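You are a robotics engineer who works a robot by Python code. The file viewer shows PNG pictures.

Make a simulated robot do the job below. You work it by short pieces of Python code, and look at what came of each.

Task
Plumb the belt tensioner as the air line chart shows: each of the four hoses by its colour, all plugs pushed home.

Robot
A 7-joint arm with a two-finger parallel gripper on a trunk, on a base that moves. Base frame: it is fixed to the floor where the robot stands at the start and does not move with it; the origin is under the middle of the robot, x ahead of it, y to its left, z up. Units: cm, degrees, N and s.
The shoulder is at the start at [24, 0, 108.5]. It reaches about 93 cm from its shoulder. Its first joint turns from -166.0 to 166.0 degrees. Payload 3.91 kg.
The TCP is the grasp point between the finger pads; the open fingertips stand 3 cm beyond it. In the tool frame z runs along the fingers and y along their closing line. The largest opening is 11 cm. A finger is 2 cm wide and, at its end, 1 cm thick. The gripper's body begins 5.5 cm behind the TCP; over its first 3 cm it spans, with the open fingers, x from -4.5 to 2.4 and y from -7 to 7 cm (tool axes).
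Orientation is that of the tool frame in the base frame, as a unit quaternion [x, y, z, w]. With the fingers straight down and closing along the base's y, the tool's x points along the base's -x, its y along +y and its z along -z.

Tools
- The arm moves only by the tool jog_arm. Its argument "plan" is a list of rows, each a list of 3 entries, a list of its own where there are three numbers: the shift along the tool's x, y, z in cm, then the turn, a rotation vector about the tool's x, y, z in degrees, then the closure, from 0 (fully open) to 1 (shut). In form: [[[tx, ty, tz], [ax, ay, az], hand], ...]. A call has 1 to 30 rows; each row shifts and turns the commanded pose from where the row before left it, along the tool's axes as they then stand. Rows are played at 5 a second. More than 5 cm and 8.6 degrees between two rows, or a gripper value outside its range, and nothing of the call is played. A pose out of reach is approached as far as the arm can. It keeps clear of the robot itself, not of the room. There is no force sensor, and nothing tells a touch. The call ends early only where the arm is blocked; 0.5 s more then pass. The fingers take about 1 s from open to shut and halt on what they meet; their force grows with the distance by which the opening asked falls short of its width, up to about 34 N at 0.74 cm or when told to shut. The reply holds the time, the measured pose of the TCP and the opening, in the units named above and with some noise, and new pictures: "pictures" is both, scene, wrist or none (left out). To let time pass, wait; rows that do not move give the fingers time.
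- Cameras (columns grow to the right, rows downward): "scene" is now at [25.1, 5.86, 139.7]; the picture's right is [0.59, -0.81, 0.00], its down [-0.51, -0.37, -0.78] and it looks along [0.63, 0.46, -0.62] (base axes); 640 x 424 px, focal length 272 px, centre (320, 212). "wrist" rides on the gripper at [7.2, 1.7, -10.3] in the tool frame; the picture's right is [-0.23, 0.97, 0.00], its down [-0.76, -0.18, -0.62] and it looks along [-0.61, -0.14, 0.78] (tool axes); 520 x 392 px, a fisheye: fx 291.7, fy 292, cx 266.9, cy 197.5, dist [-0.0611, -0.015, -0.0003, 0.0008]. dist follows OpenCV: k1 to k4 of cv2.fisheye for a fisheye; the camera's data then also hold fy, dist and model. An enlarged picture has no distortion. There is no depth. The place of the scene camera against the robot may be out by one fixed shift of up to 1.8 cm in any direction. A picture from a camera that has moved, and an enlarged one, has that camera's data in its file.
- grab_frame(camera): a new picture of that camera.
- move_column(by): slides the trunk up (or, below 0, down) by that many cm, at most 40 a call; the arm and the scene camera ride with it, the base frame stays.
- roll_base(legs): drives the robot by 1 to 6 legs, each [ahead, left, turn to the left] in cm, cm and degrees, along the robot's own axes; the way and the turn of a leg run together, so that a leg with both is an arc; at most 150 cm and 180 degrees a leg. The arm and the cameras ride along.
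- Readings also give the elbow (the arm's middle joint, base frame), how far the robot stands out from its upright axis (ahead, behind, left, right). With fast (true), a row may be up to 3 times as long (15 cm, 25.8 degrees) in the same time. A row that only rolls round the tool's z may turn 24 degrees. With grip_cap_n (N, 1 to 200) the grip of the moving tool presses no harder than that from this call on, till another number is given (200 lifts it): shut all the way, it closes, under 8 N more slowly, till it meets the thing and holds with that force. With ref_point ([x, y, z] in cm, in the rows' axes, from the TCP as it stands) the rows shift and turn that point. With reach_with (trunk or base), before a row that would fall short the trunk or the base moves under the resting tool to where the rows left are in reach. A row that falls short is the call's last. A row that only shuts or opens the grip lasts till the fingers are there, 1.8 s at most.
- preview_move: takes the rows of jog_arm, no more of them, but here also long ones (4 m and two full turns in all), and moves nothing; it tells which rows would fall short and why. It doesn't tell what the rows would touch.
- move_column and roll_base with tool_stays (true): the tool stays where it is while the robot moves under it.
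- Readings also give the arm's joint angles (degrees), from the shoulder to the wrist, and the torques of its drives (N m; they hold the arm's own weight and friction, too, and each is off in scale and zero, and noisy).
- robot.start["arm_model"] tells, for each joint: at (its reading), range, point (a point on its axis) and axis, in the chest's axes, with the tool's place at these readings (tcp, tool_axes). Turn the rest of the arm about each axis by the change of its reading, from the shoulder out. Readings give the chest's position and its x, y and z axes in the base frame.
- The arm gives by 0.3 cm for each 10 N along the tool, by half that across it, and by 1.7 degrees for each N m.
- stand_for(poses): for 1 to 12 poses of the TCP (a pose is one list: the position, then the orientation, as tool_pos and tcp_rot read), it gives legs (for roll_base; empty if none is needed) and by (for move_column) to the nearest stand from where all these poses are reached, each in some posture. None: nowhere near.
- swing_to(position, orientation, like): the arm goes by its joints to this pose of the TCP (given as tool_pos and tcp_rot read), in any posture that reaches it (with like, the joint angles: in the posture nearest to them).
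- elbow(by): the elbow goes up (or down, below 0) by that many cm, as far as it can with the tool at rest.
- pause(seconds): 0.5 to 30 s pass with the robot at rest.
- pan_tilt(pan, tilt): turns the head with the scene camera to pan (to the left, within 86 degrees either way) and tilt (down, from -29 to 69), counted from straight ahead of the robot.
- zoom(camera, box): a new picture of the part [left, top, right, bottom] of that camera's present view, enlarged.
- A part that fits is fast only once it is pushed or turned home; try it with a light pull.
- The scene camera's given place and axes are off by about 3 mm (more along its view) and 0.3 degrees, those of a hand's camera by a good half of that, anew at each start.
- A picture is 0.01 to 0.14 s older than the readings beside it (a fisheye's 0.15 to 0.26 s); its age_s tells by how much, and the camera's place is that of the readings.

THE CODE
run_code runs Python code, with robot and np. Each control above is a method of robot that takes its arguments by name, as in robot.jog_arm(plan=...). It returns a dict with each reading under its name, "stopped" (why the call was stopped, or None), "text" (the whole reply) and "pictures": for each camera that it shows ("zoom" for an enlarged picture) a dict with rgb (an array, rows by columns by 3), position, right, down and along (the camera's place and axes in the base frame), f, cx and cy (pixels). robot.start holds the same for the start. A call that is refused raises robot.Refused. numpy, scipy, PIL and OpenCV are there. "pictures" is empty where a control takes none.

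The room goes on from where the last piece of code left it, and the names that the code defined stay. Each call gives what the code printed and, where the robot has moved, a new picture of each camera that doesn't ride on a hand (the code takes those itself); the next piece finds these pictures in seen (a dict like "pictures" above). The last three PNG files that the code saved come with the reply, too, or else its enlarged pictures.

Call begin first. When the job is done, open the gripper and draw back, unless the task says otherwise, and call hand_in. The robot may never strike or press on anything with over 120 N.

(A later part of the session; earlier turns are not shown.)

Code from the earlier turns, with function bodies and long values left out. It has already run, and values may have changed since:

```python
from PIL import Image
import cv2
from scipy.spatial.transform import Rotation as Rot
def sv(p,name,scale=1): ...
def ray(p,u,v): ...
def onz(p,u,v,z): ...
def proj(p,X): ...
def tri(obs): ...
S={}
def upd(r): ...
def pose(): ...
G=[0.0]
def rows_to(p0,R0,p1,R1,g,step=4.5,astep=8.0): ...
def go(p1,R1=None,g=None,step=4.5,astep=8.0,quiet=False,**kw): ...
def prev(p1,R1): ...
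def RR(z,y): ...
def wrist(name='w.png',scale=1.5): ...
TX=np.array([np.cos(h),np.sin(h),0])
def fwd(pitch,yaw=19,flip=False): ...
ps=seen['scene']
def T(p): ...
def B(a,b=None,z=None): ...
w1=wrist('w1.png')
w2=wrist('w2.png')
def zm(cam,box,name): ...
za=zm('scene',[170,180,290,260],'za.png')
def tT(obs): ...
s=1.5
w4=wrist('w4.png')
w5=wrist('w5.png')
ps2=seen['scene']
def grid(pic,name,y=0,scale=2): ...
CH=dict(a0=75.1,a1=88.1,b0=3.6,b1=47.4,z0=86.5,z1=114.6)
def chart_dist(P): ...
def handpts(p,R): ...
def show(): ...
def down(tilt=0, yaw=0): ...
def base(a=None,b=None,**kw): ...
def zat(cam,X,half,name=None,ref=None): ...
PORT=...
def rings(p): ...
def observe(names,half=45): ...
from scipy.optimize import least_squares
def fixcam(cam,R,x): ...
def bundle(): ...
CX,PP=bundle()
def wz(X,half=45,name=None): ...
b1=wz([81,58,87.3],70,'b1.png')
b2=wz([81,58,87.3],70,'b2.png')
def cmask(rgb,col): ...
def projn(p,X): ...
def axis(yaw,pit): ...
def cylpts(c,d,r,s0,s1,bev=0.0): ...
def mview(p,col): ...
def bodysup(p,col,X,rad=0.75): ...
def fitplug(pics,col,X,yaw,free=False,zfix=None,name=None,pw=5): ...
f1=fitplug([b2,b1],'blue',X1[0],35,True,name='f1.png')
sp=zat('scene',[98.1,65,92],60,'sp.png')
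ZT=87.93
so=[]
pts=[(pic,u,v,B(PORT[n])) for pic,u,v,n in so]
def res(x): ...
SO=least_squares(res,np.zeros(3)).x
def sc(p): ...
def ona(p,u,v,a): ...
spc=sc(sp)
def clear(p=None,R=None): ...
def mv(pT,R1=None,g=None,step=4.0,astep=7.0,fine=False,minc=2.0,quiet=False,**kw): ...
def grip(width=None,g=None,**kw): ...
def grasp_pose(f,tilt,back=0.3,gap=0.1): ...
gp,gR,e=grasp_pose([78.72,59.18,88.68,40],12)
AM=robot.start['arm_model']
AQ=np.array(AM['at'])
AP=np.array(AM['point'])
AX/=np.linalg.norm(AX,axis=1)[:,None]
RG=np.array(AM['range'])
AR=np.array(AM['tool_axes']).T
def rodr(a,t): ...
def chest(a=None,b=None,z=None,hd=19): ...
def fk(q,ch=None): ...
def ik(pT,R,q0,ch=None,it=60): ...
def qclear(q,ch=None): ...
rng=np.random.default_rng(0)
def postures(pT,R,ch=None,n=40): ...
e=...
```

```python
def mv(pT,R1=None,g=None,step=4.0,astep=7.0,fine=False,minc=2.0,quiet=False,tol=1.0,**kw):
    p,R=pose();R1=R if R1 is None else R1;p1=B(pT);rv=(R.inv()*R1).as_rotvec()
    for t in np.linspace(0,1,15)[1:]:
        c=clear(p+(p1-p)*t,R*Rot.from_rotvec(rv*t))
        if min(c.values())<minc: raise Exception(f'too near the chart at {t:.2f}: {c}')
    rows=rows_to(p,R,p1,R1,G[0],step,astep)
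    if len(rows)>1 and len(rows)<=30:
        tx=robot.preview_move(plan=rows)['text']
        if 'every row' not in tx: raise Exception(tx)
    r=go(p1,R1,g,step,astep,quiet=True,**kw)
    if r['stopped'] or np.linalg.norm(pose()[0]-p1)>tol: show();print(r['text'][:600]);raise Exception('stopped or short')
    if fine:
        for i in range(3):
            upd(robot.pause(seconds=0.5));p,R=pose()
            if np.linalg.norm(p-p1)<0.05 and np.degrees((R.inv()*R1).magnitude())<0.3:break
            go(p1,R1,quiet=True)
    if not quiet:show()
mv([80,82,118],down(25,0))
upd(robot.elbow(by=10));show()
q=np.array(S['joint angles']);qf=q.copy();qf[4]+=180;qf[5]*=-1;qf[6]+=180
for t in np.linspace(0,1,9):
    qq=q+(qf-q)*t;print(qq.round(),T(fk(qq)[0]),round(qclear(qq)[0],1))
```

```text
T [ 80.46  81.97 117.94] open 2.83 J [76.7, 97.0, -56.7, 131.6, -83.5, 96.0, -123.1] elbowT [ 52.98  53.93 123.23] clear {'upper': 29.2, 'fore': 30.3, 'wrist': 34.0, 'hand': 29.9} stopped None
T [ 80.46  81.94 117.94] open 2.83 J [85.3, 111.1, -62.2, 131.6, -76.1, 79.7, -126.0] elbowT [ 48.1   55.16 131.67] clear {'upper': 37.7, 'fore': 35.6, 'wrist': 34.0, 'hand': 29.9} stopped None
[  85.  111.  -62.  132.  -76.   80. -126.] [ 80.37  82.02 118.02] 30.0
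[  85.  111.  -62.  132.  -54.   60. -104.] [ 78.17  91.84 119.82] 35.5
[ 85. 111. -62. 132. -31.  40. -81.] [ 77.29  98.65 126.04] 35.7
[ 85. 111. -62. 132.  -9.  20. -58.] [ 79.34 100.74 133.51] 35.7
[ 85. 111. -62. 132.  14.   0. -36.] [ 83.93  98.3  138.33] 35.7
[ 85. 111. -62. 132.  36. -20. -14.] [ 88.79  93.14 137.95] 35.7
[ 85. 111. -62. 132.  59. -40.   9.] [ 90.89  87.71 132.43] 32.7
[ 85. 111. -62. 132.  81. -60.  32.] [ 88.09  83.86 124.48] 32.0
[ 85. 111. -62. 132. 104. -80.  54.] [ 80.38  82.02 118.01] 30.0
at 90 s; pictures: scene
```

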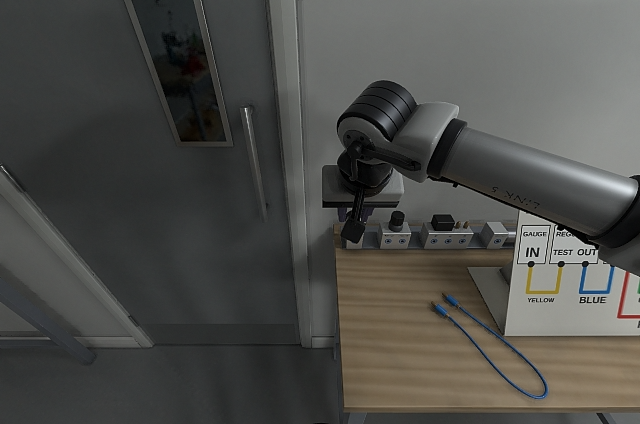

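```python
def swing(q):
    p,Rm,_,_=fk(q);r=upd(robot.swing_to(position=[float(x) for x in p],orientation=[float(x) for x in Rot.from_matrix(Rm).as_quat()],like=[float(x) for x in q]));show()
swing(q+(qf-q)*0.625);swing(qf)
mv(gp+[0,2,14],gR)
upd(robot.elbow(by=10));show()
mv(gp+[0,0,3],gR,fine=True)
w=wrist()
b3=wz(f1[:3],70,'b3.png')
f1=fitplug([b1,b2,b3],'blue',f1[:3],40,name='b3.png')
```

```text
T [ 88.54  93.21 138.43] open 2.83 J [84.8, 111.0, -61.4, 131.2, 38.6, -20.5, -15.4] elbowT [ 48.07  55.11 131.65] clear {'upper': 37.7, 'fore': 35.8, 'wrist': 39.9, 'hand': 36.8} stopped None
T [ 80.37  81.94 118.37] open 2.83 J [83.6, 108.5, -61.1, 131.3, 102.9, -82.8, 54.6] elbowT [ 48.56  54.76 129.89] clear {'upper': 36.3, 'fore': 34.9, 'wrist': 34.1, 'hand': 30.0} stopped None
T [ 77.91  60.88 105.61] open 2.83 J [98.5, 90.0, -75.5, 114.3, 100.6, -92.1, -22.9] elbowT [ 40.18  51.37 117.13] clear {'upper': 36.9, 'fore': 15.9, 'wrist': 11.5, 'hand': 7.8} stopped None
T [ 77.92  60.73 105.36] open 2.83 J [101.2, 107.4, -87.2, 114.4, 112.5, -74.6, -28.0] elbowT [ 38.86  53.3  127.27] clear {'upper': 42.9, 'fore': 15.6, 'wrist': 11.3, 'hand': 7.6} stopped None
T [78.02 58.49 94.2 ] open 2.83 J [99.4, 99.4, -99.5, 112.8, 101.0, -67.1, -29.7] elbowT [ 39.46  52.06 121.71] clear {'upper': 39.8, 'fore': 9.5, 'wrist': 6.4, 'hand': 3.3} stopped None
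blue fit [78.75 59.17 88.77 40.17  5.03] rms 0.073
at 103 s; pictures: scene, w.png, b3.png
```

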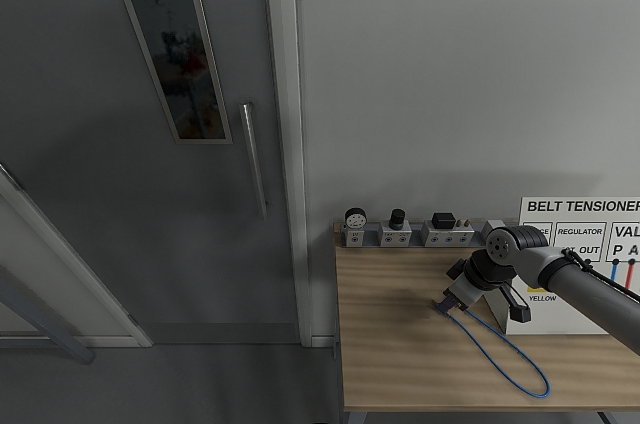

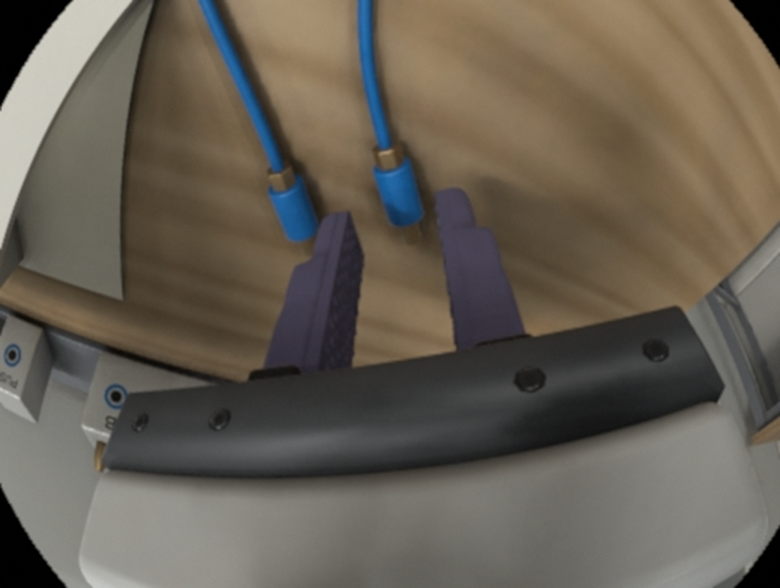

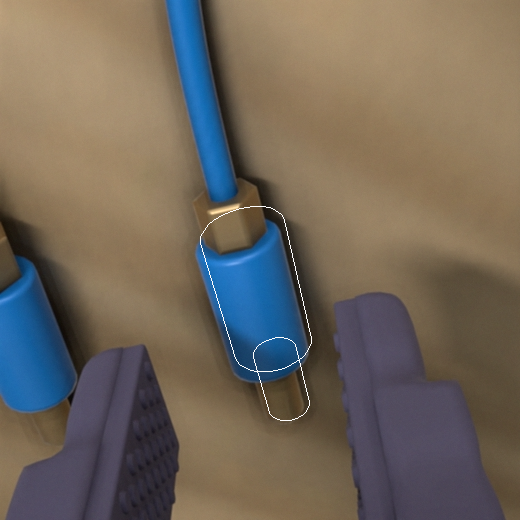

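```python
def fingers(pic,im):
    p,R=pose();o=S['opening']/2
    for sg in(-1,1):
        P=np.array([p+R.apply([x,sg*o,z]) for x,z in((-1,-2),(-1,3),(1,3),(1,-2))])
        cv2.polylines(im,[projn(pic,P).round().astype(np.int32)],False,(255,255,0),1)
    return im
fa=fitplug([b3],'blue',f1[:3],40,name='t.png')
fb=fitplug([b3],'blue',f1[:3],40,zfix=88.68,name='t.png')
sv(fingers(b3,np.array(Image.open('t.png'))),'t.png',1.6)
observe(['B'])
```

```text
blue fit [78.91 59.16 88.9  39.5   0.23] rms 0.009
blue fit [79.05 59.25 88.68 40.    4.08] rms 0.011
[]
at 103 s; pictures: scene, t.png
```

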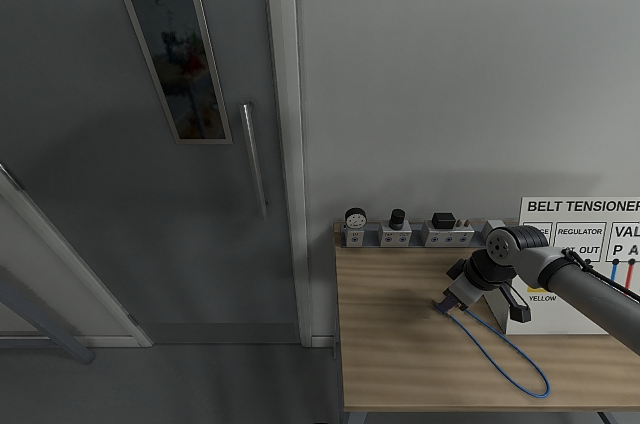

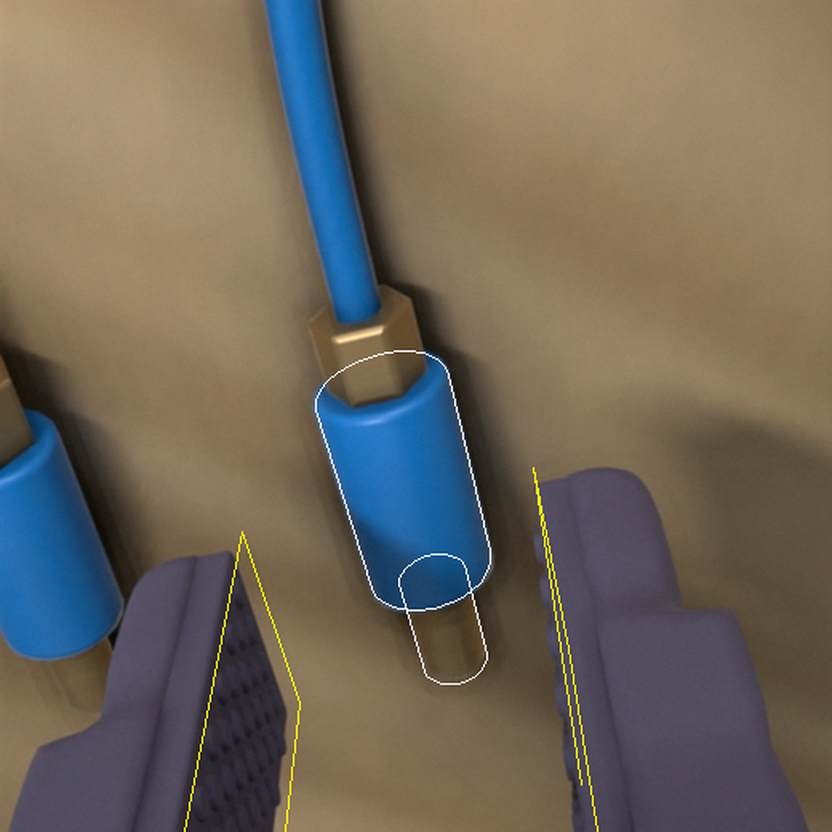

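```python
def grasp_pose(f,tilt,back=0.3,gap=0.03):
    R=down(tilt,f[3]);t=np.radians(tilt);d=axis(f[3],0)
    e=(0.73-gap-1.0*np.sin(t))/np.cos(t)
    c=B(f[:3])-back*d
    return T(c+R.apply([0,0,e-3.0])),R,e
gp,gR,e=grasp_pose([78.93,59.17,88.85,39.6],12);print(gp,e)
mv(gp+[0,0,0.8],gR,step=1.5)
mv(gp,gR,fine=True)
g1=wz(fa[:3],60,'g1.png');sv(fingers(g1,g1['rgb'].copy()),'g1.png')
grip(g=1.0)
g2=wz(fa[:3],60,'g2.png')
mv(gp+[0,0,4],gR,step=2)
upd(robot.pause(seconds=0.5))
g3=wz(fa[:3]+[0,0,4],60,'g3.png');print(S['opening'])
```

```text
[78.3  58.65 91.29] 0.5030818547354983
T [78.35 58.66 92.03] open 2.83 J [98.4, 98.6, -102.0, 112.1, 100.1, -65.0, -29.8] elbowT [ 40.01  51.73 120.86] clear {'upper': 38.9, 'fore': 8.5, 'wrist': 5.9, 'hand': 3.1} stopped None
T [78.21 58.51 91.24] open 2.83 J [98.7, 97.9, -102.6, 112.1, 99.2, -64.6, -29.4] elbowT [ 40.08  52.02 120.69] clear {'upper': 38.8, 'fore': 8.2, 'wrist': 5.7, 'hand': 2.9} stopped None
opening 1.32
T [78.19 58.74 95.49] open 1.32 J [99.3, 100.5, -98.5, 112.9, 102.3, -67.6, -29.5] elbowT [ 39.07  52.24 122.17] clear {'upper': 40.4, 'fore': 10.1, 'wrist': 6.8, 'hand': 3.7} stopped None
1.32
at 111 s; pictures: scene, g1.png, g2.png, g3.png
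```

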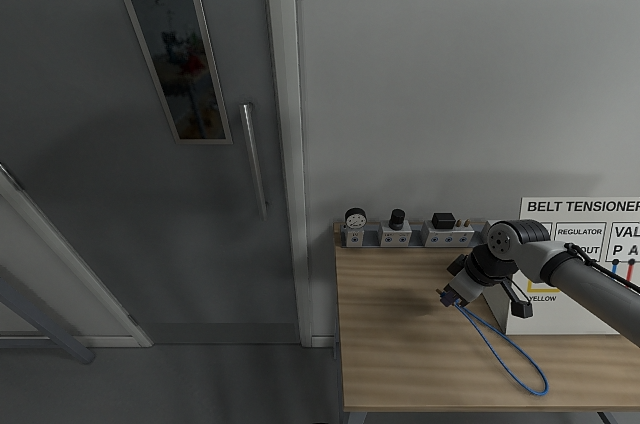

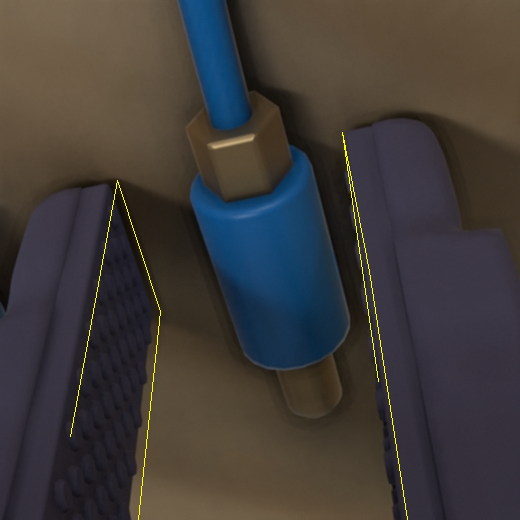

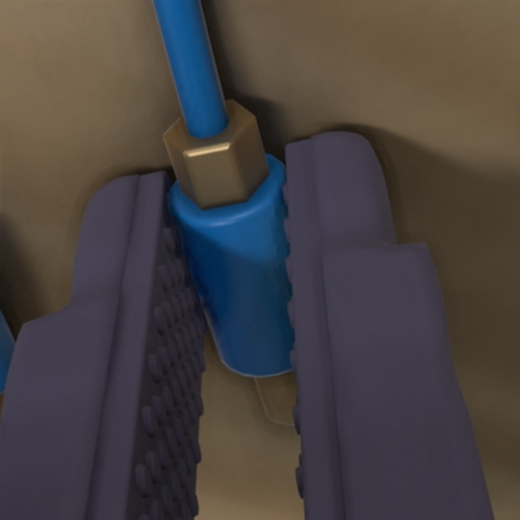

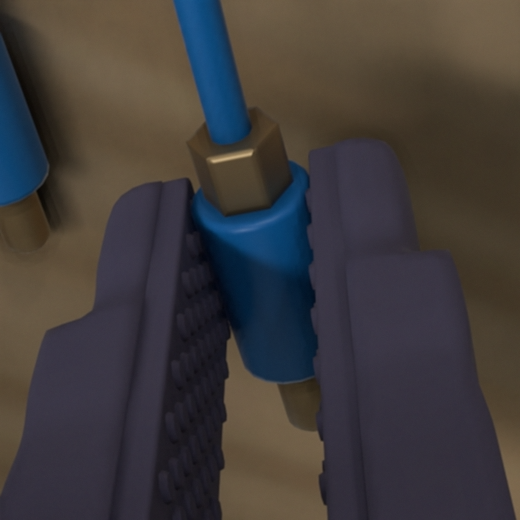

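```python
def camtool(pic):
    # tool pose that belongs to a (corrected) wrist picture
    return pic['_p'],pic['_R']
def wz(X,half=45,name=None):
    q=zat('wrist',X,half,name);p,R=pose();c=fixcam(q,R,CX);c['_p']=p;c['_R']=R;return c
def drawplug(pic,im,c,d,col=(255,255,255)):
    for rr,s0,s1 in((0.73,-1.25,1.25),(0.37,1.25,2.65)):
        hl=cv2.convexHull(projn(pic,cylpts(c,d,rr,s0,s1,0.05)).round().astype(np.int32));cv2.polylines(im,[hl],True,col,1)
    return im
fg=fitplug([g1],'blue',fa[:3],40)
pg=B([78.21,58.51,91.24])
ct=gR.inv().apply(B(fg[:3])-pg);dt=gR.inv().apply(axis(fg[3],fg[4]));print(ct,dt,np.degrees(np.arctan2(dt[2],-dt[0])))
p,R=pose()
HC=np.array([ct[0],0,ct[2]]);HD=np.array([-np.cos(np.radians(12)),0,np.sin(np.radians(12))])
im=np.clip(g3['rgb']*1.4,0,255).astype(np.uint8);drawplug(g3,im,p+R.apply(HC),R.apply(HD));sv(im,'t.png',1.6)
```

```text
blue fit [78.55 59.18 88.96 39.49  0.14] rms 0.012
[-0.2   0.29  2.38] [-0.98 -0.    0.21] 11.860906045510724
at 111 s; pictures: t.png
```

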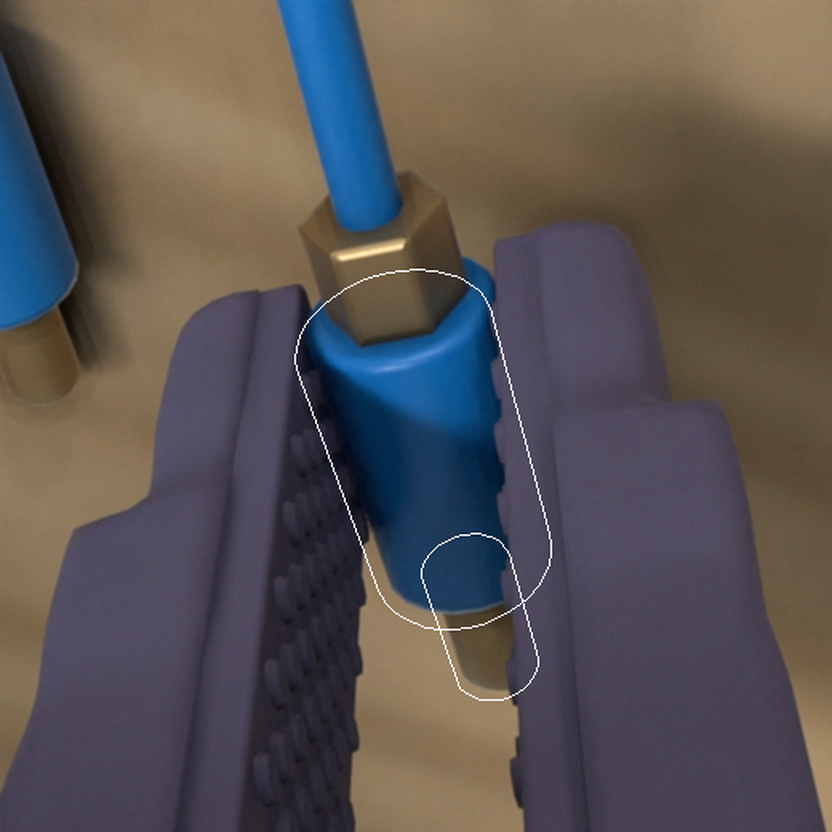

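```python
def fmask(rgb):
    im=cv2.GaussianBlur(rgb,(3,3),0).astype(float);r_,g_,b_=im[...,0],im[...,1],im[...,2]
    return ((b_>g_*1.12)&(r_>g_*0.98)&(r_<b_*1.02)).astype(np.uint8)
def hulld(H,pts):
    H=H[:,0,:].astype(float);E=np.roll(H,-1,0)-H;L=np.linalg.norm(E,axis=1);k=L>1e-6;H,E,L=H[k],E[k],L[k]
    N=np.c_[E[:,1],-E[:,0]]/L[:,None]
    if ((H.mean(0)-H)*N).sum(1).mean()>0:N=-N
    return (pts@N.T-(H*N).sum(1)).max(1)
def inhand(col,hc,ang,name='t.png',zsd=0.08,asd=2.0):
    p,R=pose();pic=wz(T(p+R.apply(hc+np.array([-0.3,0,0]))),50)
    m=cmask(pic['rgb'],col);u=proj(pic,p+R.apply(hc)).astype(int)
    cs,_=cv2.findContours(m,cv2.RETR_EXTERNAL,cv2.CHAIN_APPROX_NONE)
    c=max(cs,key=lambda c:cv2.pointPolygonTest(c,(int(u[0]),int(u[1])),True));pts=c[:,0,:]
    fm=cv2.dilate(cv2.morphologyEx(fmask(pic['rgb']),cv2.MORPH_OPEN,np.ones((5,5),np.uint8)),np.ones((15,15),np.uint8))
    pts=pts[fm[pts[:,1],pts[:,0]]==0].astype(float)
    def model(x):
        t=np.radians(x[3]);yy=np.radians(x[4]);return p+R.apply(x[:3]),R.apply([-np.cos(t)*np.cos(yy),np.sin(yy),np.sin(t)*np.cos(yy)])
    x=np.r_[hc,ang,0]
    for it in range(3):
        c0,d0=model(x);Hn=cv2.convexHull(projn(pic,cylpts(c0,d0,0.66,-2.1,-1.25)).astype(np.float32))
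        use=pts[hulld(Hn,pts)>(14 if it==0 else 5)]
        def res(x):
            c0,d0=model(x);P=projn(pic,cylpts(c0,d0,0.73,-1.25,1.25,0.05));idx=cv2.convexHull(P.astype(np.float32),returnPoints=False)[:,0]
            return np.r_[(hulld(P[idx][:,None,:],use)+0.5)/3.0,(x[0]-hc[0])/0.5,x[1]/0.08,(x[2]-hc[2])/zsd,(x[3]-ang)/asd,x[4]/1.0]
        x=least_squares(res,x,loss='soft_l1',diff_step=None).x
    c0,d0=model(x);im=np.clip(pic['rgb']*1.4,0,255).astype(np.uint8);drawplug(pic,im,c0,d0)
    for a_,b_ in use.astype(int):im[b_,a_]=(255,0,255)
    if name:sv(im,name,1.3)
    print('in hand',x,len(use));return x[:3],R.inv().apply(d0)
HC,HD=inhand('blue',np.array([-0.05,0,2.4]),12)
def toolfor(X,gap,roll=0,yaw=0,pit=0):
    # tool pose that puts the stem tip gap cm before port X
    ang=np.degrees(np.arctan2(HD[2],-HD[0]));R=Rot.from_rotvec(-np.radians(roll)*TX)*down(ang+pit,yaw-np.degrees(np.arcsin(HD[1])))
    tip=B(X)-gap*TX;return T(tip-R.apply(HC+2.65*HD)),R
tp,tR=toolfor(PORT['OUT'],2.0);print(tp,T(tR.apply(HD)))
mv([82,63,98],down(12,25),step=3)
mv(tp+[-2,0,1],tR,step=3)
mv(tp,tR,step=2)
upd(robot.pause(seconds=0.6));show()
w=wrist()
k1=wz(PORT['OUT'],60,'k1.png')
```

```text
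in hand [-0.21  0.    2.73  0.78  7.02] 171
[93.23 64.47 94.63] [1. 0. 0.]
T [82.05 62.83 98.01] open 1.32 J [93.1, 104.9, -96.8, 114.7, 102.3, -65.8, -6.1] elbowT [ 43.56  52.47 125.21] clear {'upper': 38.1, 'fore': 12.4, 'wrist': 10.4, 'hand': 7.5} stopped None
T [91.26 64.65 95.38] open 1.32 J [70.2, 106.0, -105.7, 94.7, 104.8, -72.9, 27.3] elbowT [ 57.08  55.9  125.19] clear {'upper': 27.1, 'fore': 11.8, 'wrist': 13.1, 'hand': 11.6} stopped None
T [93.19 64.48 94.84] open 1.32 J [67.2, 104.1, -106.1, 89.9, 104.3, -73.6, 25.8] elbowT [ 58.73  56.38 124.09] clear {'upper': 25.3, 'fore': 11.2, 'wrist': 13.4, 'hand': 12.3} stopped None
T [93.16 64.48 94.86] open 1.32 J [67.2, 104.1, -106.1, 90.0, 104.2, -73.6, 25.8] elbowT [ 58.73  56.38 124.09] clear {'upper': 25.3, 'fore': 11.3, 'wrist': 13.3, 'hand': 12.3} stopped None
at 115 s; pictures: scene, t.png, w.png, k1.png
```

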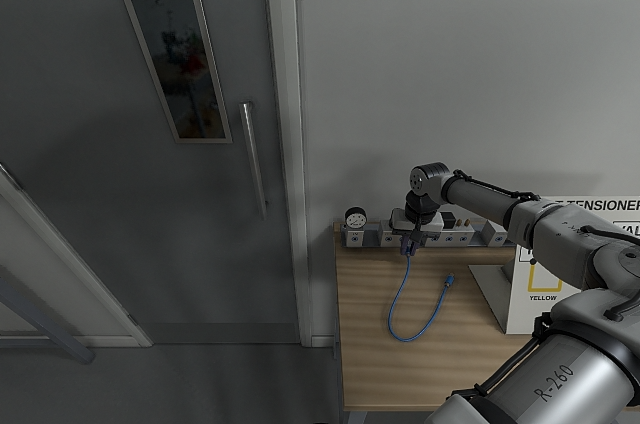

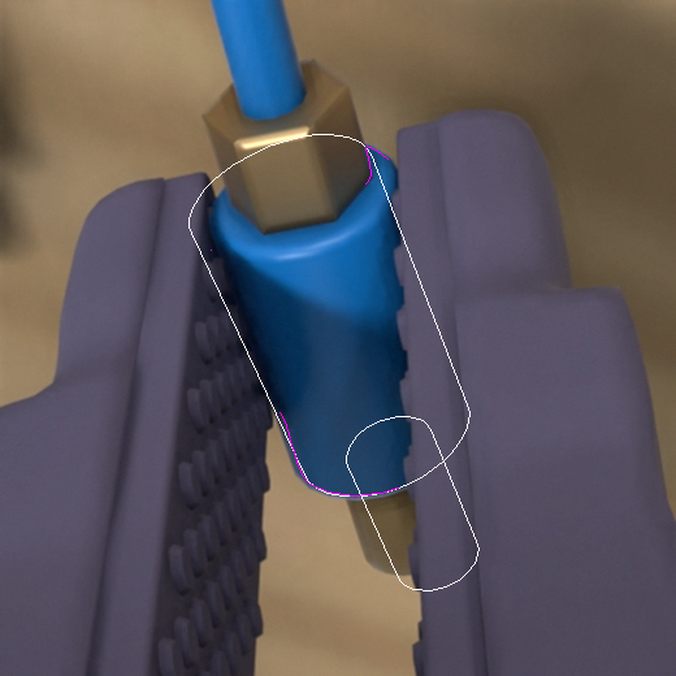

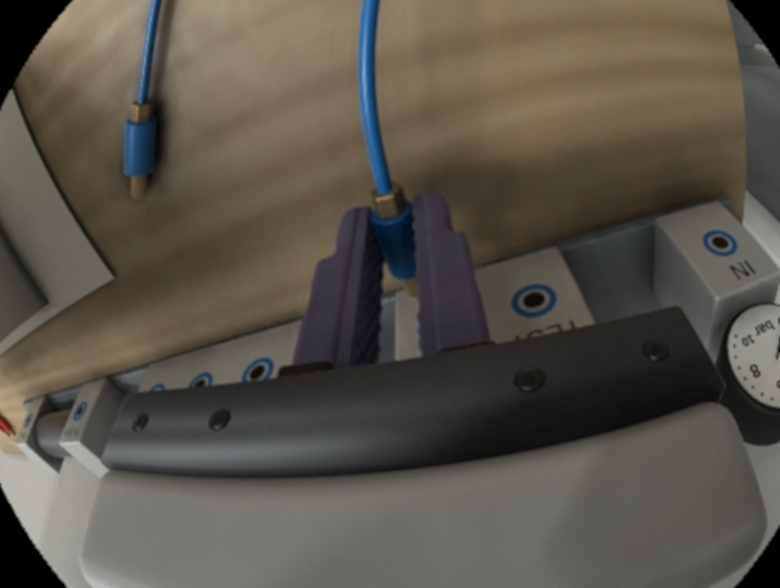

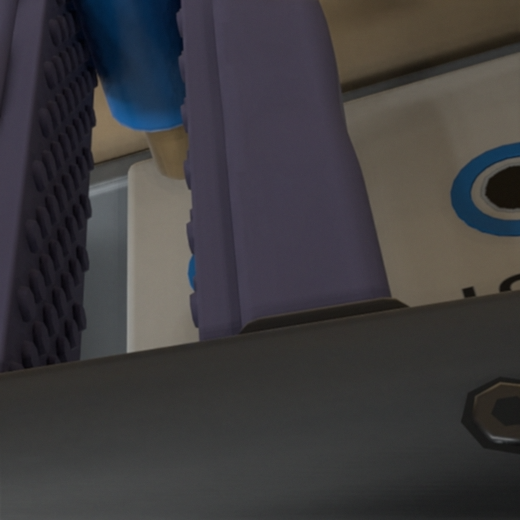

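```python
def inhand(col,hc,ang,name='t.png',zsd=0.03):
    p,R=pose();pic=wz(T(p+R.apply(hc+np.array([-0.3,0,0]))),50)
    m=cmask(pic['rgb'],col);u=proj(pic,p+R.apply(hc)).astype(int)
    cs,_=cv2.findContours(m,cv2.RETR_EXTERNAL,cv2.CHAIN_APPROX_NONE)
    c=max(cs,key=lambda c:cv2.pointPolygonTest(c,(int(u[0]),int(u[1])),True));pts=c[:,0,:]
    fm=cv2.dilate(cv2.morphologyEx(fmask(pic['rgb']),cv2.MORPH_OPEN,np.ones((5,5),np.uint8)),np.ones((15,15),np.uint8))
    pts=pts[fm[pts[:,1],pts[:,0]]==0].astype(float);use=pts[pts[:,1]>u[1]+20]
    t=np.radians(ang);hd=np.array([-np.cos(t),0,np.sin(t)]);d0=R.apply(hd)
    def res(x):
        P=projn(pic,cylpts(p+R.apply(x),d0,0.73,-1.25,1.25,0.07));idx=cv2.convexHull(P.astype(np.float32),returnPoints=False)[:,0]
        return np.r_[(hulld(P[idx][:,None,:],use)+0.5)/10.0,(x[0]-hc[0])/0.5,x[1]/0.15,(x[2]-hc[2])/zsd]
    x=least_squares(res,hc).x
    im=np.clip(pic['rgb']*1.4,0,255).astype(np.uint8);drawplug(pic,im,p+R.apply(x),d0)
    for a_,b_ in use.astype(int):im[b_,a_]=(255,0,255)
    if name:sv(im,name,1.3)
    print('in hand',x,len(use));return x,hd
def locate(names=None,half=45,verbose=True):
    # returns the true tool pose against the panel, from the rings in view
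    upd(robot.pause(seconds=0.5));ref=robot.grab_frame(camera='wrist')['pictures']['wrist'];p,R=pose();ob=[]
    for n in names or PORT:
        c=proj(ref,B(PORT[n]))
        if not(20<c[0]<500 and 15<c[1]<255):continue
        q=fixcam(zat('wrist',PORT[n],half,None,ref),R,CX)
        for u,v,e,e2 in rings(q):
            if np.linalg.norm(proj(q,B(PORT[n]))-[u,v])<max(e)*0.5:ob.append((n,q,u,v))
    def res(x):
        Q=Rot.from_rotvec(np.radians(x[3:]));out=[]
        for n,q,u,v in ob:
            o,d=ray(q,u,v);o=p+x[:3]+Q.apply(o-p);d=Q.apply(d);X=B(PORT[n]);out+=list(((X-o)-d*((X-o)@d))/0.025)
        return np.r_[out,x[:3]/0.2,x[3:]/0.3]
    f=least_squares(res,np.zeros(6));x=f.x
    if verbose:print('rings',[o[0] for o in ob],'shift',T(x[:3]),'rot',T(x[3:]),'rms',round(float(np.sqrt(np.mean(f.fun[:-6]**2))*.025),3) if ob else None)
    return p+x[:3],Rot.from_rotvec(np.radians(x[3:]))*R
def tipoff(X,pr=None):
    p,R=pr or locate();t=T(p+R.apply(HC+2.65*HD))-np.array(X);print('tip - port',t,'axis',T(R.apply(HD)),'read',T(S['tool_pos']));return t
HC,HD=inhand('blue',np.array([0,0,2.55]),12.5)
tp,tR=toolfor(PORT['OUT'],2.0)
mv(tp,tR,step=2,astep=4)
t=tipoff(PORT['OUT'])
def rel(dT,n=1,g=None,**kw):
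    p,R=pose();d=R.inv().apply(B(dT))/n
    return upd(robot.jog_arm(plan=[[[float(x) for x in d],[0,0,0],float(G[0] if g is None else g)]]*n,**kw))
for d in ([0,0,0],[0,0,0.2],[0,0,-0.2],[0,0.2,0],[0,-0.2,0]):
    rel(d);print(d);tipoff(PORT['OUT'])
w=wrist()
```

```text
in hand [-0.26 -0.01  2.55] 243
T [92.75 64.44 94.21] open 1.32 J [74.2, 104.0, -105.0, 99.4, 97.1, -62.0, 23.1] elbowT [ 55.02  55.04 123.75] clear {'upper': 27.9, 'fore': 11.7, 'wrist': 12.5, 'hand': 11.6} stopped None
rings ['IN', 'TEST', 'P', 'A', 'B'] shift [-0.02  0.05  0.05] rot [-0.05 -0.01 -0.01] rms 0.009
tip - port [-1.97  0.06 -0.1 ] axis [ 1.    0.   -0.01] read [92.73 64.45 94.21]
[0, 0, 0]
rings ['IN', 'TEST', 'P', 'A', 'B'] shift [-0.01  0.05  0.03] rot [-0.04 -0.01 -0.01] rms 0.008
tip - port [-1.97  0.06 -0.1 ] axis [ 1.    0.   -0.01] read [92.72 64.44 94.22]
[0, 0, 0.2]
rings ['IN', 'TEST', 'P', 'A', 'B'] shift [ 0.01  0.03 -0.01] rot [-0.02  0.    0.04] rms 0.008
tip - port [-1.96 -0.05  0.08] axis [ 1.    0.   -0.01] read [92.71 64.35 94.45]
[0, 0, -0.2]
rings ['IN', 'TEST', 'P', 'A', 'B'] shift [-0.11  0.03  0.04] rot [ 0.01  0.   -0.01] rms 0.008
tip - port [-2.11  0.04 -0.1 ] axis [ 1.    0.   -0.01] read [92.68 64.45 94.22]
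[0, 0.2, 0]
rings ['IN', 'TEST', 'P', 'A', 'B'] shift [-0.11  0.11  0.  ] rot [ 0.    0.01 -0.03] rms 0.008
tip - port [-2.08  0.25 -0.12] axis [ 1.    0.   -0.01] read [92.7  64.58 94.24]
[0, -0.2, 0]
rings ['IN', 'TEST', 'P', 'A', 'B'] shift [ 0.02  0.02 -0.06] rot [0.05 0.01 0.04] rms 0.007
tip - port [-2.07  0.04 -0.23] axis [ 1.    0.01 -0.01] read [92.59 64.46 94.19]
at 121 s; pictures: scene, t.png, w.png
```

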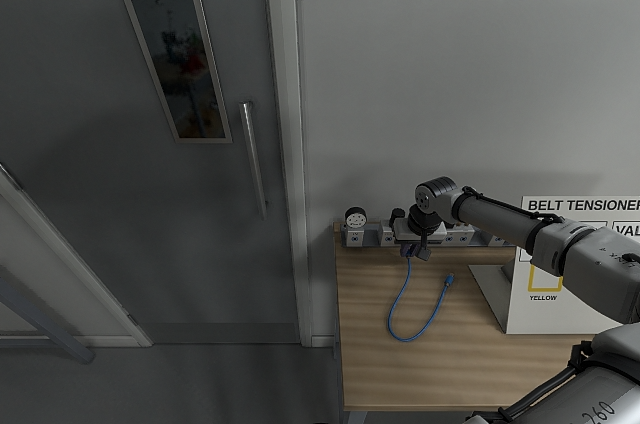

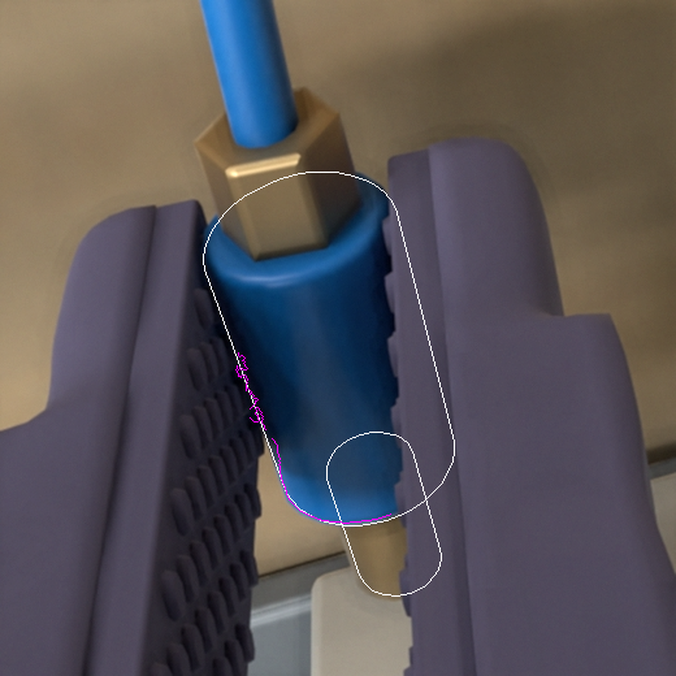

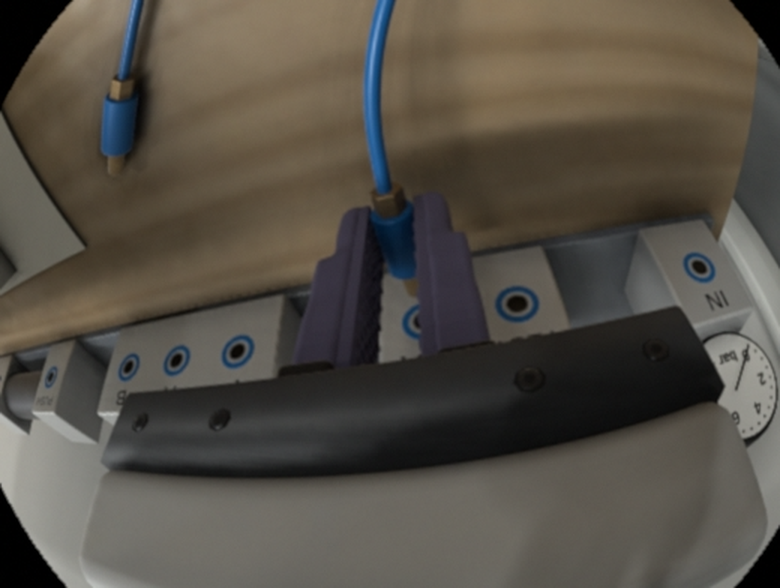

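```python
def align(X,gap,tol=0.06,n=5):
    for i in range(n):
        t=tipoff(X,locate(verbose=False));e=np.array([-gap,0,0])-t
        if np.hypot(e[1],e[2])<tol and abs(e[0])<0.2:return t
        rel(e)
    return tipoff(X,locate(verbose=False))
def look(X,name,half=55):
    p,R=locate(verbose=False);t=tipoff(X,(p,R));pic=wz(np.array(X)-[0.8,0,0],half);pp,RR_=pose()
    im=np.clip(pic['rgb']*1.4,0,255).astype(np.uint8);sv(im,name);print('torq',S['joint torques'],'open',S['opening']);return t
align(PORT['OUT'],0.35)
look(PORT['OUT'],'k1.png')
rel([0.8,0,0],2)
look(PORT['OUT'],'k2.png')
```

```text
tip - port [-2.07  0.05 -0.23] axis [ 1.    0.   -0.01] read [92.59 64.47 94.2 ]
tip - port [-0.26  0.29 -0.04] axis [ 1.    0.   -0.01] read [94.53 64.62 94.4 ]
tip - port [-0.4  -0.11  0.11] axis [ 1.    0.   -0.01] read [94.37 64.27 94.41]
tip - port [-0.31  0.14  0.03] axis [ 1.    0.   -0.01] read [94.4  64.45 94.43]
tip - port [-0.48 -0.33  0.1 ] axis [ 1.    0.   -0.01] read [94.3  64.06 94.32]
tip - port [-0.27  0.08 -0.04] axis [ 1.    0.   -0.01] read [94.44 64.43 94.31]
tip - port [-0.27  0.07 -0.04] axis [ 1.    0.   -0.01] read [94.43 64.44 94.31]
torq [0.93, 19.73, 10.09, 0.87, -0.16, 0.19, 0.0] open 1.32
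tip - port [ 0.46 -0.06 -0.11] axis [ 1.    0.01 -0.01] read [95.11 64.35 94.22]
torq [0.68, 20.5, 11.95, -0.97, -0.69, 1.17, 0.07] open 1.32
at 129 s; pictures: scene, k1.png, k2.png
```

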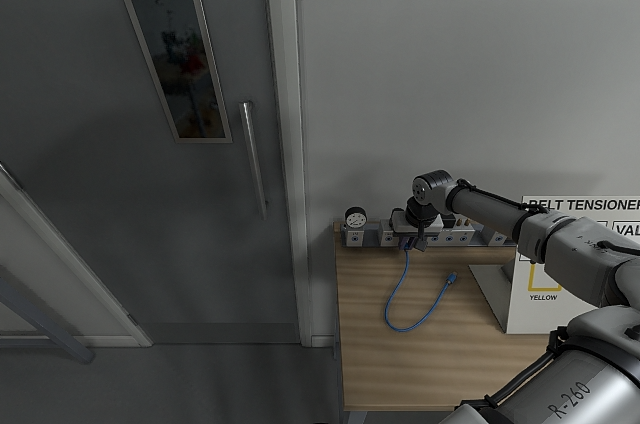

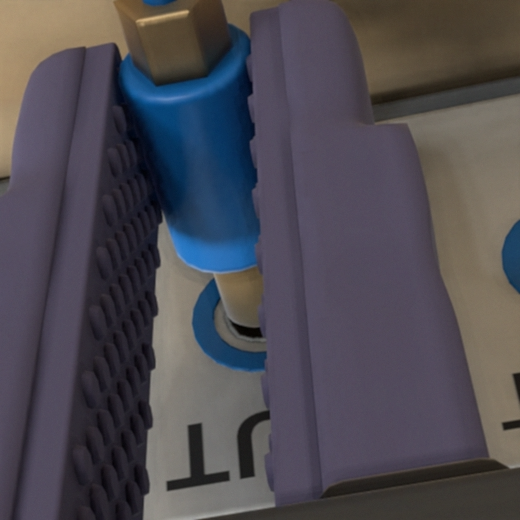

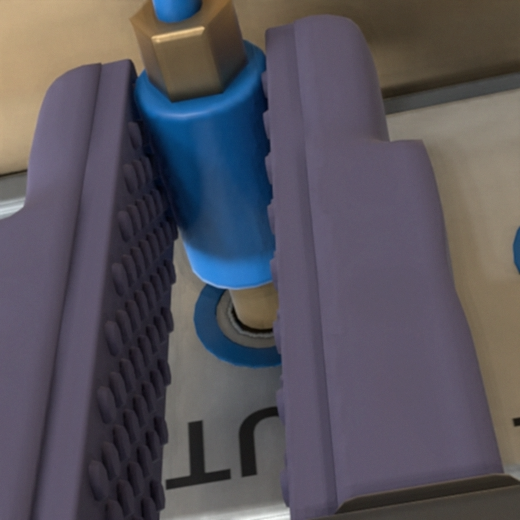

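```python
def force(t0):
    q=S['joint angles'];p,Rm,pts,ax=fk(q);c=p+Rm@HC;J=np.cross(ax,c-pts)/100
    dt=np.array(S['joint torques'])-np.array(t0);W=np.array([1,1,1,1,3,3,3.])
    F=np.linalg.lstsq(J*W[:,None],dt*W,rcond=None)[0];return T(F)
t0=[0.93,19.73,10.09,0.87,-0.16,0.19,0.0]
print(force(t0))
for i in range(2):
    rel([0.45,0,0]);look(PORT['OUT'],f'k{i+1}.png');print('F',force(t0))
```

```text
[ 4.92 -1.22  1.12]
tip - port [0.64 0.09 0.01] axis [ 1.    0.01 -0.01] read [95.33 64.42 94.26]
torq [0.08, 19.98, 11.69, -0.71, -0.71, 1.58, 0.04] open 1.32
F [ 6.85 -0.74 -0.67]
tip - port [ 0.88  0.05 -0.06] axis [ 1.    0.01 -0.02] read [95.66 64.43 94.29]
torq [-1.96, 21.73, 13.41, -2.88, -1.6, 3.4, 0.07] open 1.32
F [15.95 -1.94 -0.47]
at 131 s; pictures: scene, k1.png, k2.png
```

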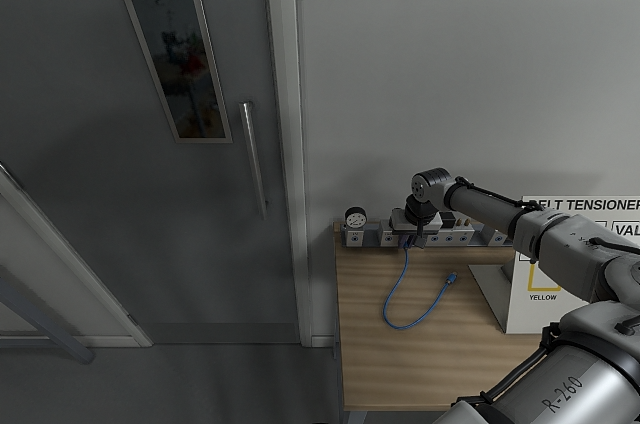

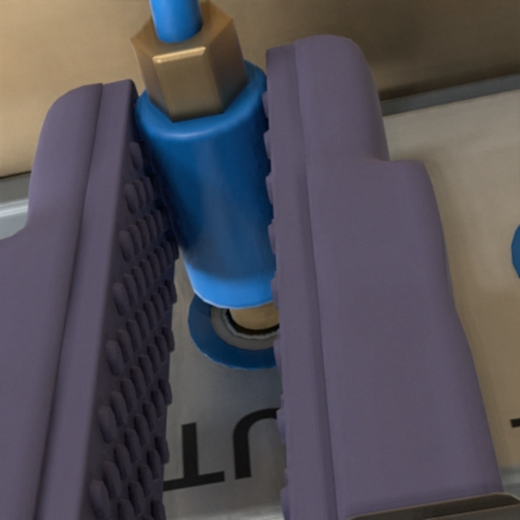

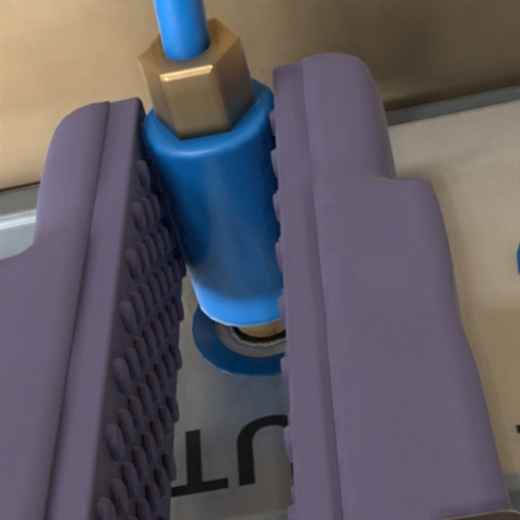

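```python
for i in range(3):
    rel([0.35,0,0]);t=look(PORT['OUT'],f'k{i+1}.png');F=force(t0);print('F',F)
    if F[0]>33 or t[0]>1.5:break
```

```text
tip - port [ 0.98  0.22 -0.04] axis [ 1.    0.01 -0.03] read [95.76 64.45 94.36]
torq [-3.17, 21.68, 14.77, -3.57, -1.98, 4.31, 0.1] open 1.32
F [20.59 -1.89 -0.92]
tip - port [ 1.43  0.13 -0.13] axis [ 1.    0.01 -0.03] read [96.15 64.42 94.28]
torq [-2.74, 21.61, 14.66, -3.44, -1.89, 4.05, 0.05] open 1.32
F [19.3  -1.95 -0.59]
tip - port [ 1.55  0.02 -0.16] axis [ 1.    0.   -0.04] read [96.26 64.35 94.37]
torq [-3.99, 22.16, 15.73, -4.4, -2.41, 5.48, 0.03] open 1.36
F [26.03 -2.37 -1.52]
at 134 s; pictures: scene, k1.png, k2.png, k3.png
```

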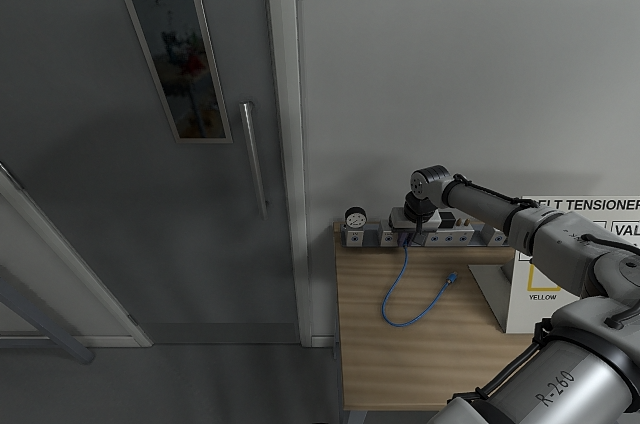

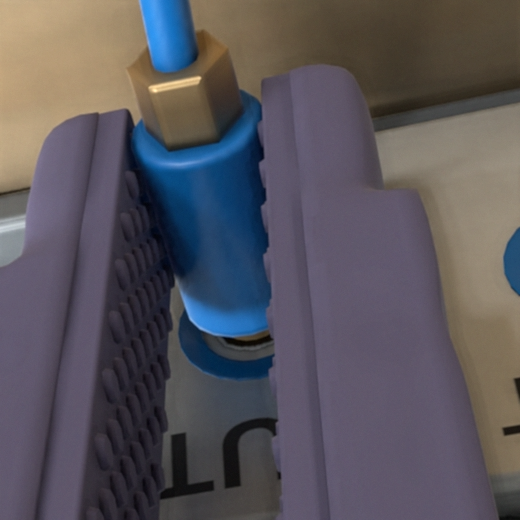

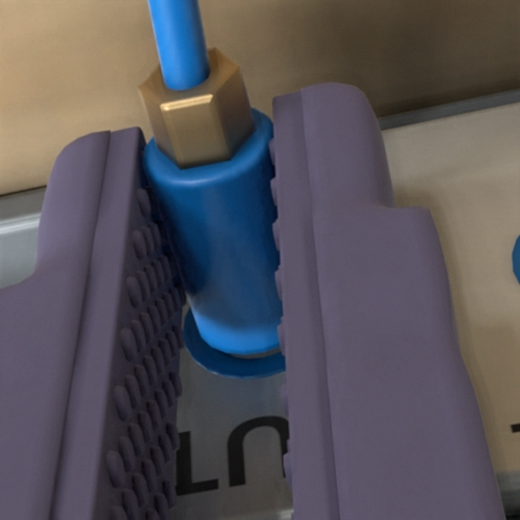

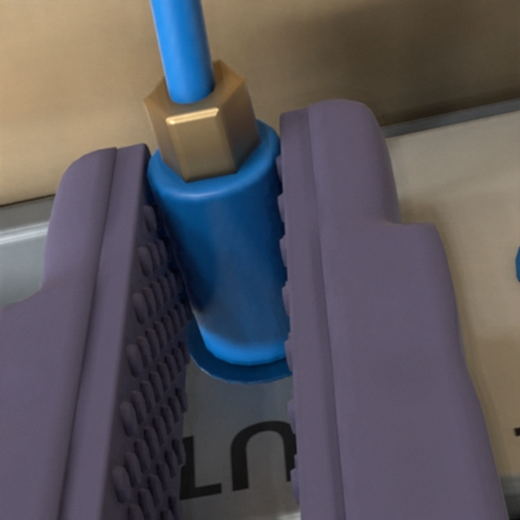

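```python
rel([0.3,0,0]);t=look(PORT['OUT'],'k1.png');print('F',force(t0))
rel([-0.9,0,0],2);t=look(PORT['OUT'],'k2.png');print('F',force(t0))
rel([-0.45,0,0]);t=look(PORT['OUT'],'k3.png');print('F',force(t0))
```

```text
tip - port [ 1.57  0.14 -0.06] axis [ 1.    0.01 -0.04] read [96.42 64.47 94.39]
torq [-4.8, 21.48, 15.9, -4.67, -2.36, 5.88, -0.01] open 1.36
F [28.06 -1.8  -2.95]
tip - port [ 1.62 -0.11  0.05] axis [ 1.    0.   -0.02] read [96.35 64.33 94.33]
torq [-0.03, 19.55, 10.98, 0.04, -0.64, 1.36, 0.0] open 1.36
F [ 5.93 -0.38 -1.69]
tip - port [ 1.59  0.03 -0.05] axis [ 1.  0. -0.] read [96.31 64.33 94.29]
torq [2.37, 19.2, 8.03, 1.92, 0.24, -0.79, -0.02] open 1.36
F [-4.87 -0.13 -0.95]
at 137 s; pictures: scene, k1.png, k2.png, k3.png
```

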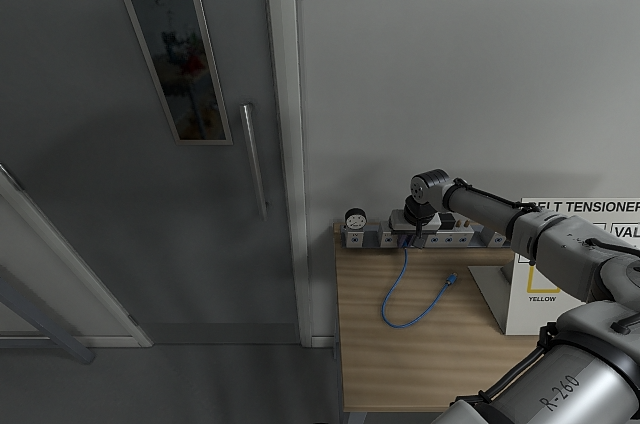

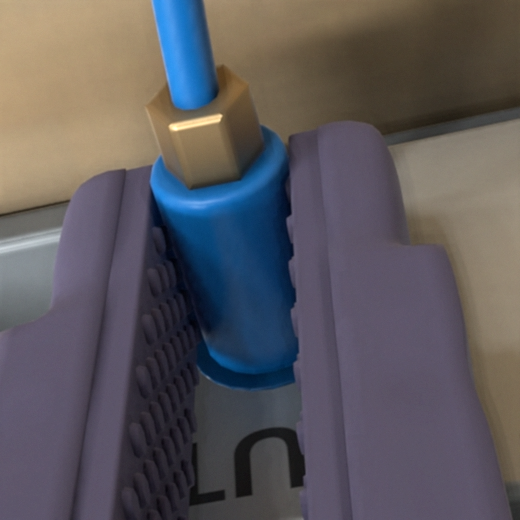

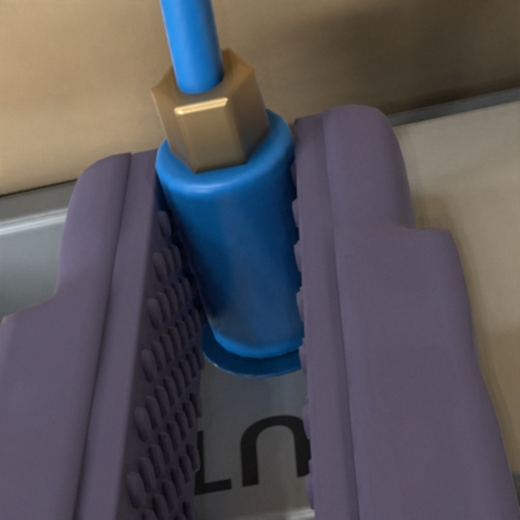

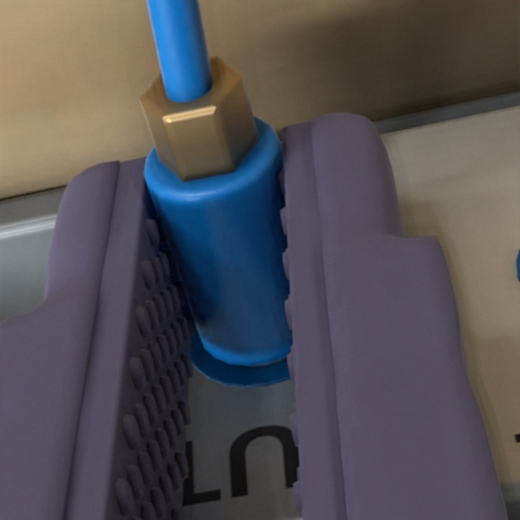

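```python
rel([-0.35,0,0]);t=look(PORT['OUT'],'k1.png');print('F',force(t0))
rel([0.55,0,0]);upd(robot.pause(seconds=0.5));print('F',force(t0))
grip(2.8)
rel([-0.5,0,3.5],2);upd(robot.pause(seconds=0.5))
k2=wz([96.8,64.45,91.94],50,'k2.png')
mv([93,70,98],down(15,-45),step=3)
p,R=locate()
k3=wz([96.8,64.45,91.94],45,'k3.png')
```

```text
tip - port [ 1.52  0.03 -0.06] axis [1.   0.01 0.  ] read [96.23 64.37 94.24]
torq [3.54, 19.3, 7.32, 2.82, 0.83, -2.14, 0.04] open 1.36
F [-11.86   0.42   1.38]
F [-0.49 -0.35 -0.7 ]
opening 2.88
T [93.03 69.94 97.91] open 2.88 J [67.8, 108.0, -101.6, 105.6, 88.9, -71.9, 83.6] elbowT [ 58.15  57.06 126.29] clear {'upper': 27.0, 'fore': 18.9, 'wrist': 20.7, 'hand': 16.9} stopped None
rings ['IN'] shift [-0.02 -0.02 -0.02] rot [-0.01  0.01  0.  ] rms 0.0
at 144 s; pictures: scene, k1.png, k2.png, k3.png
```

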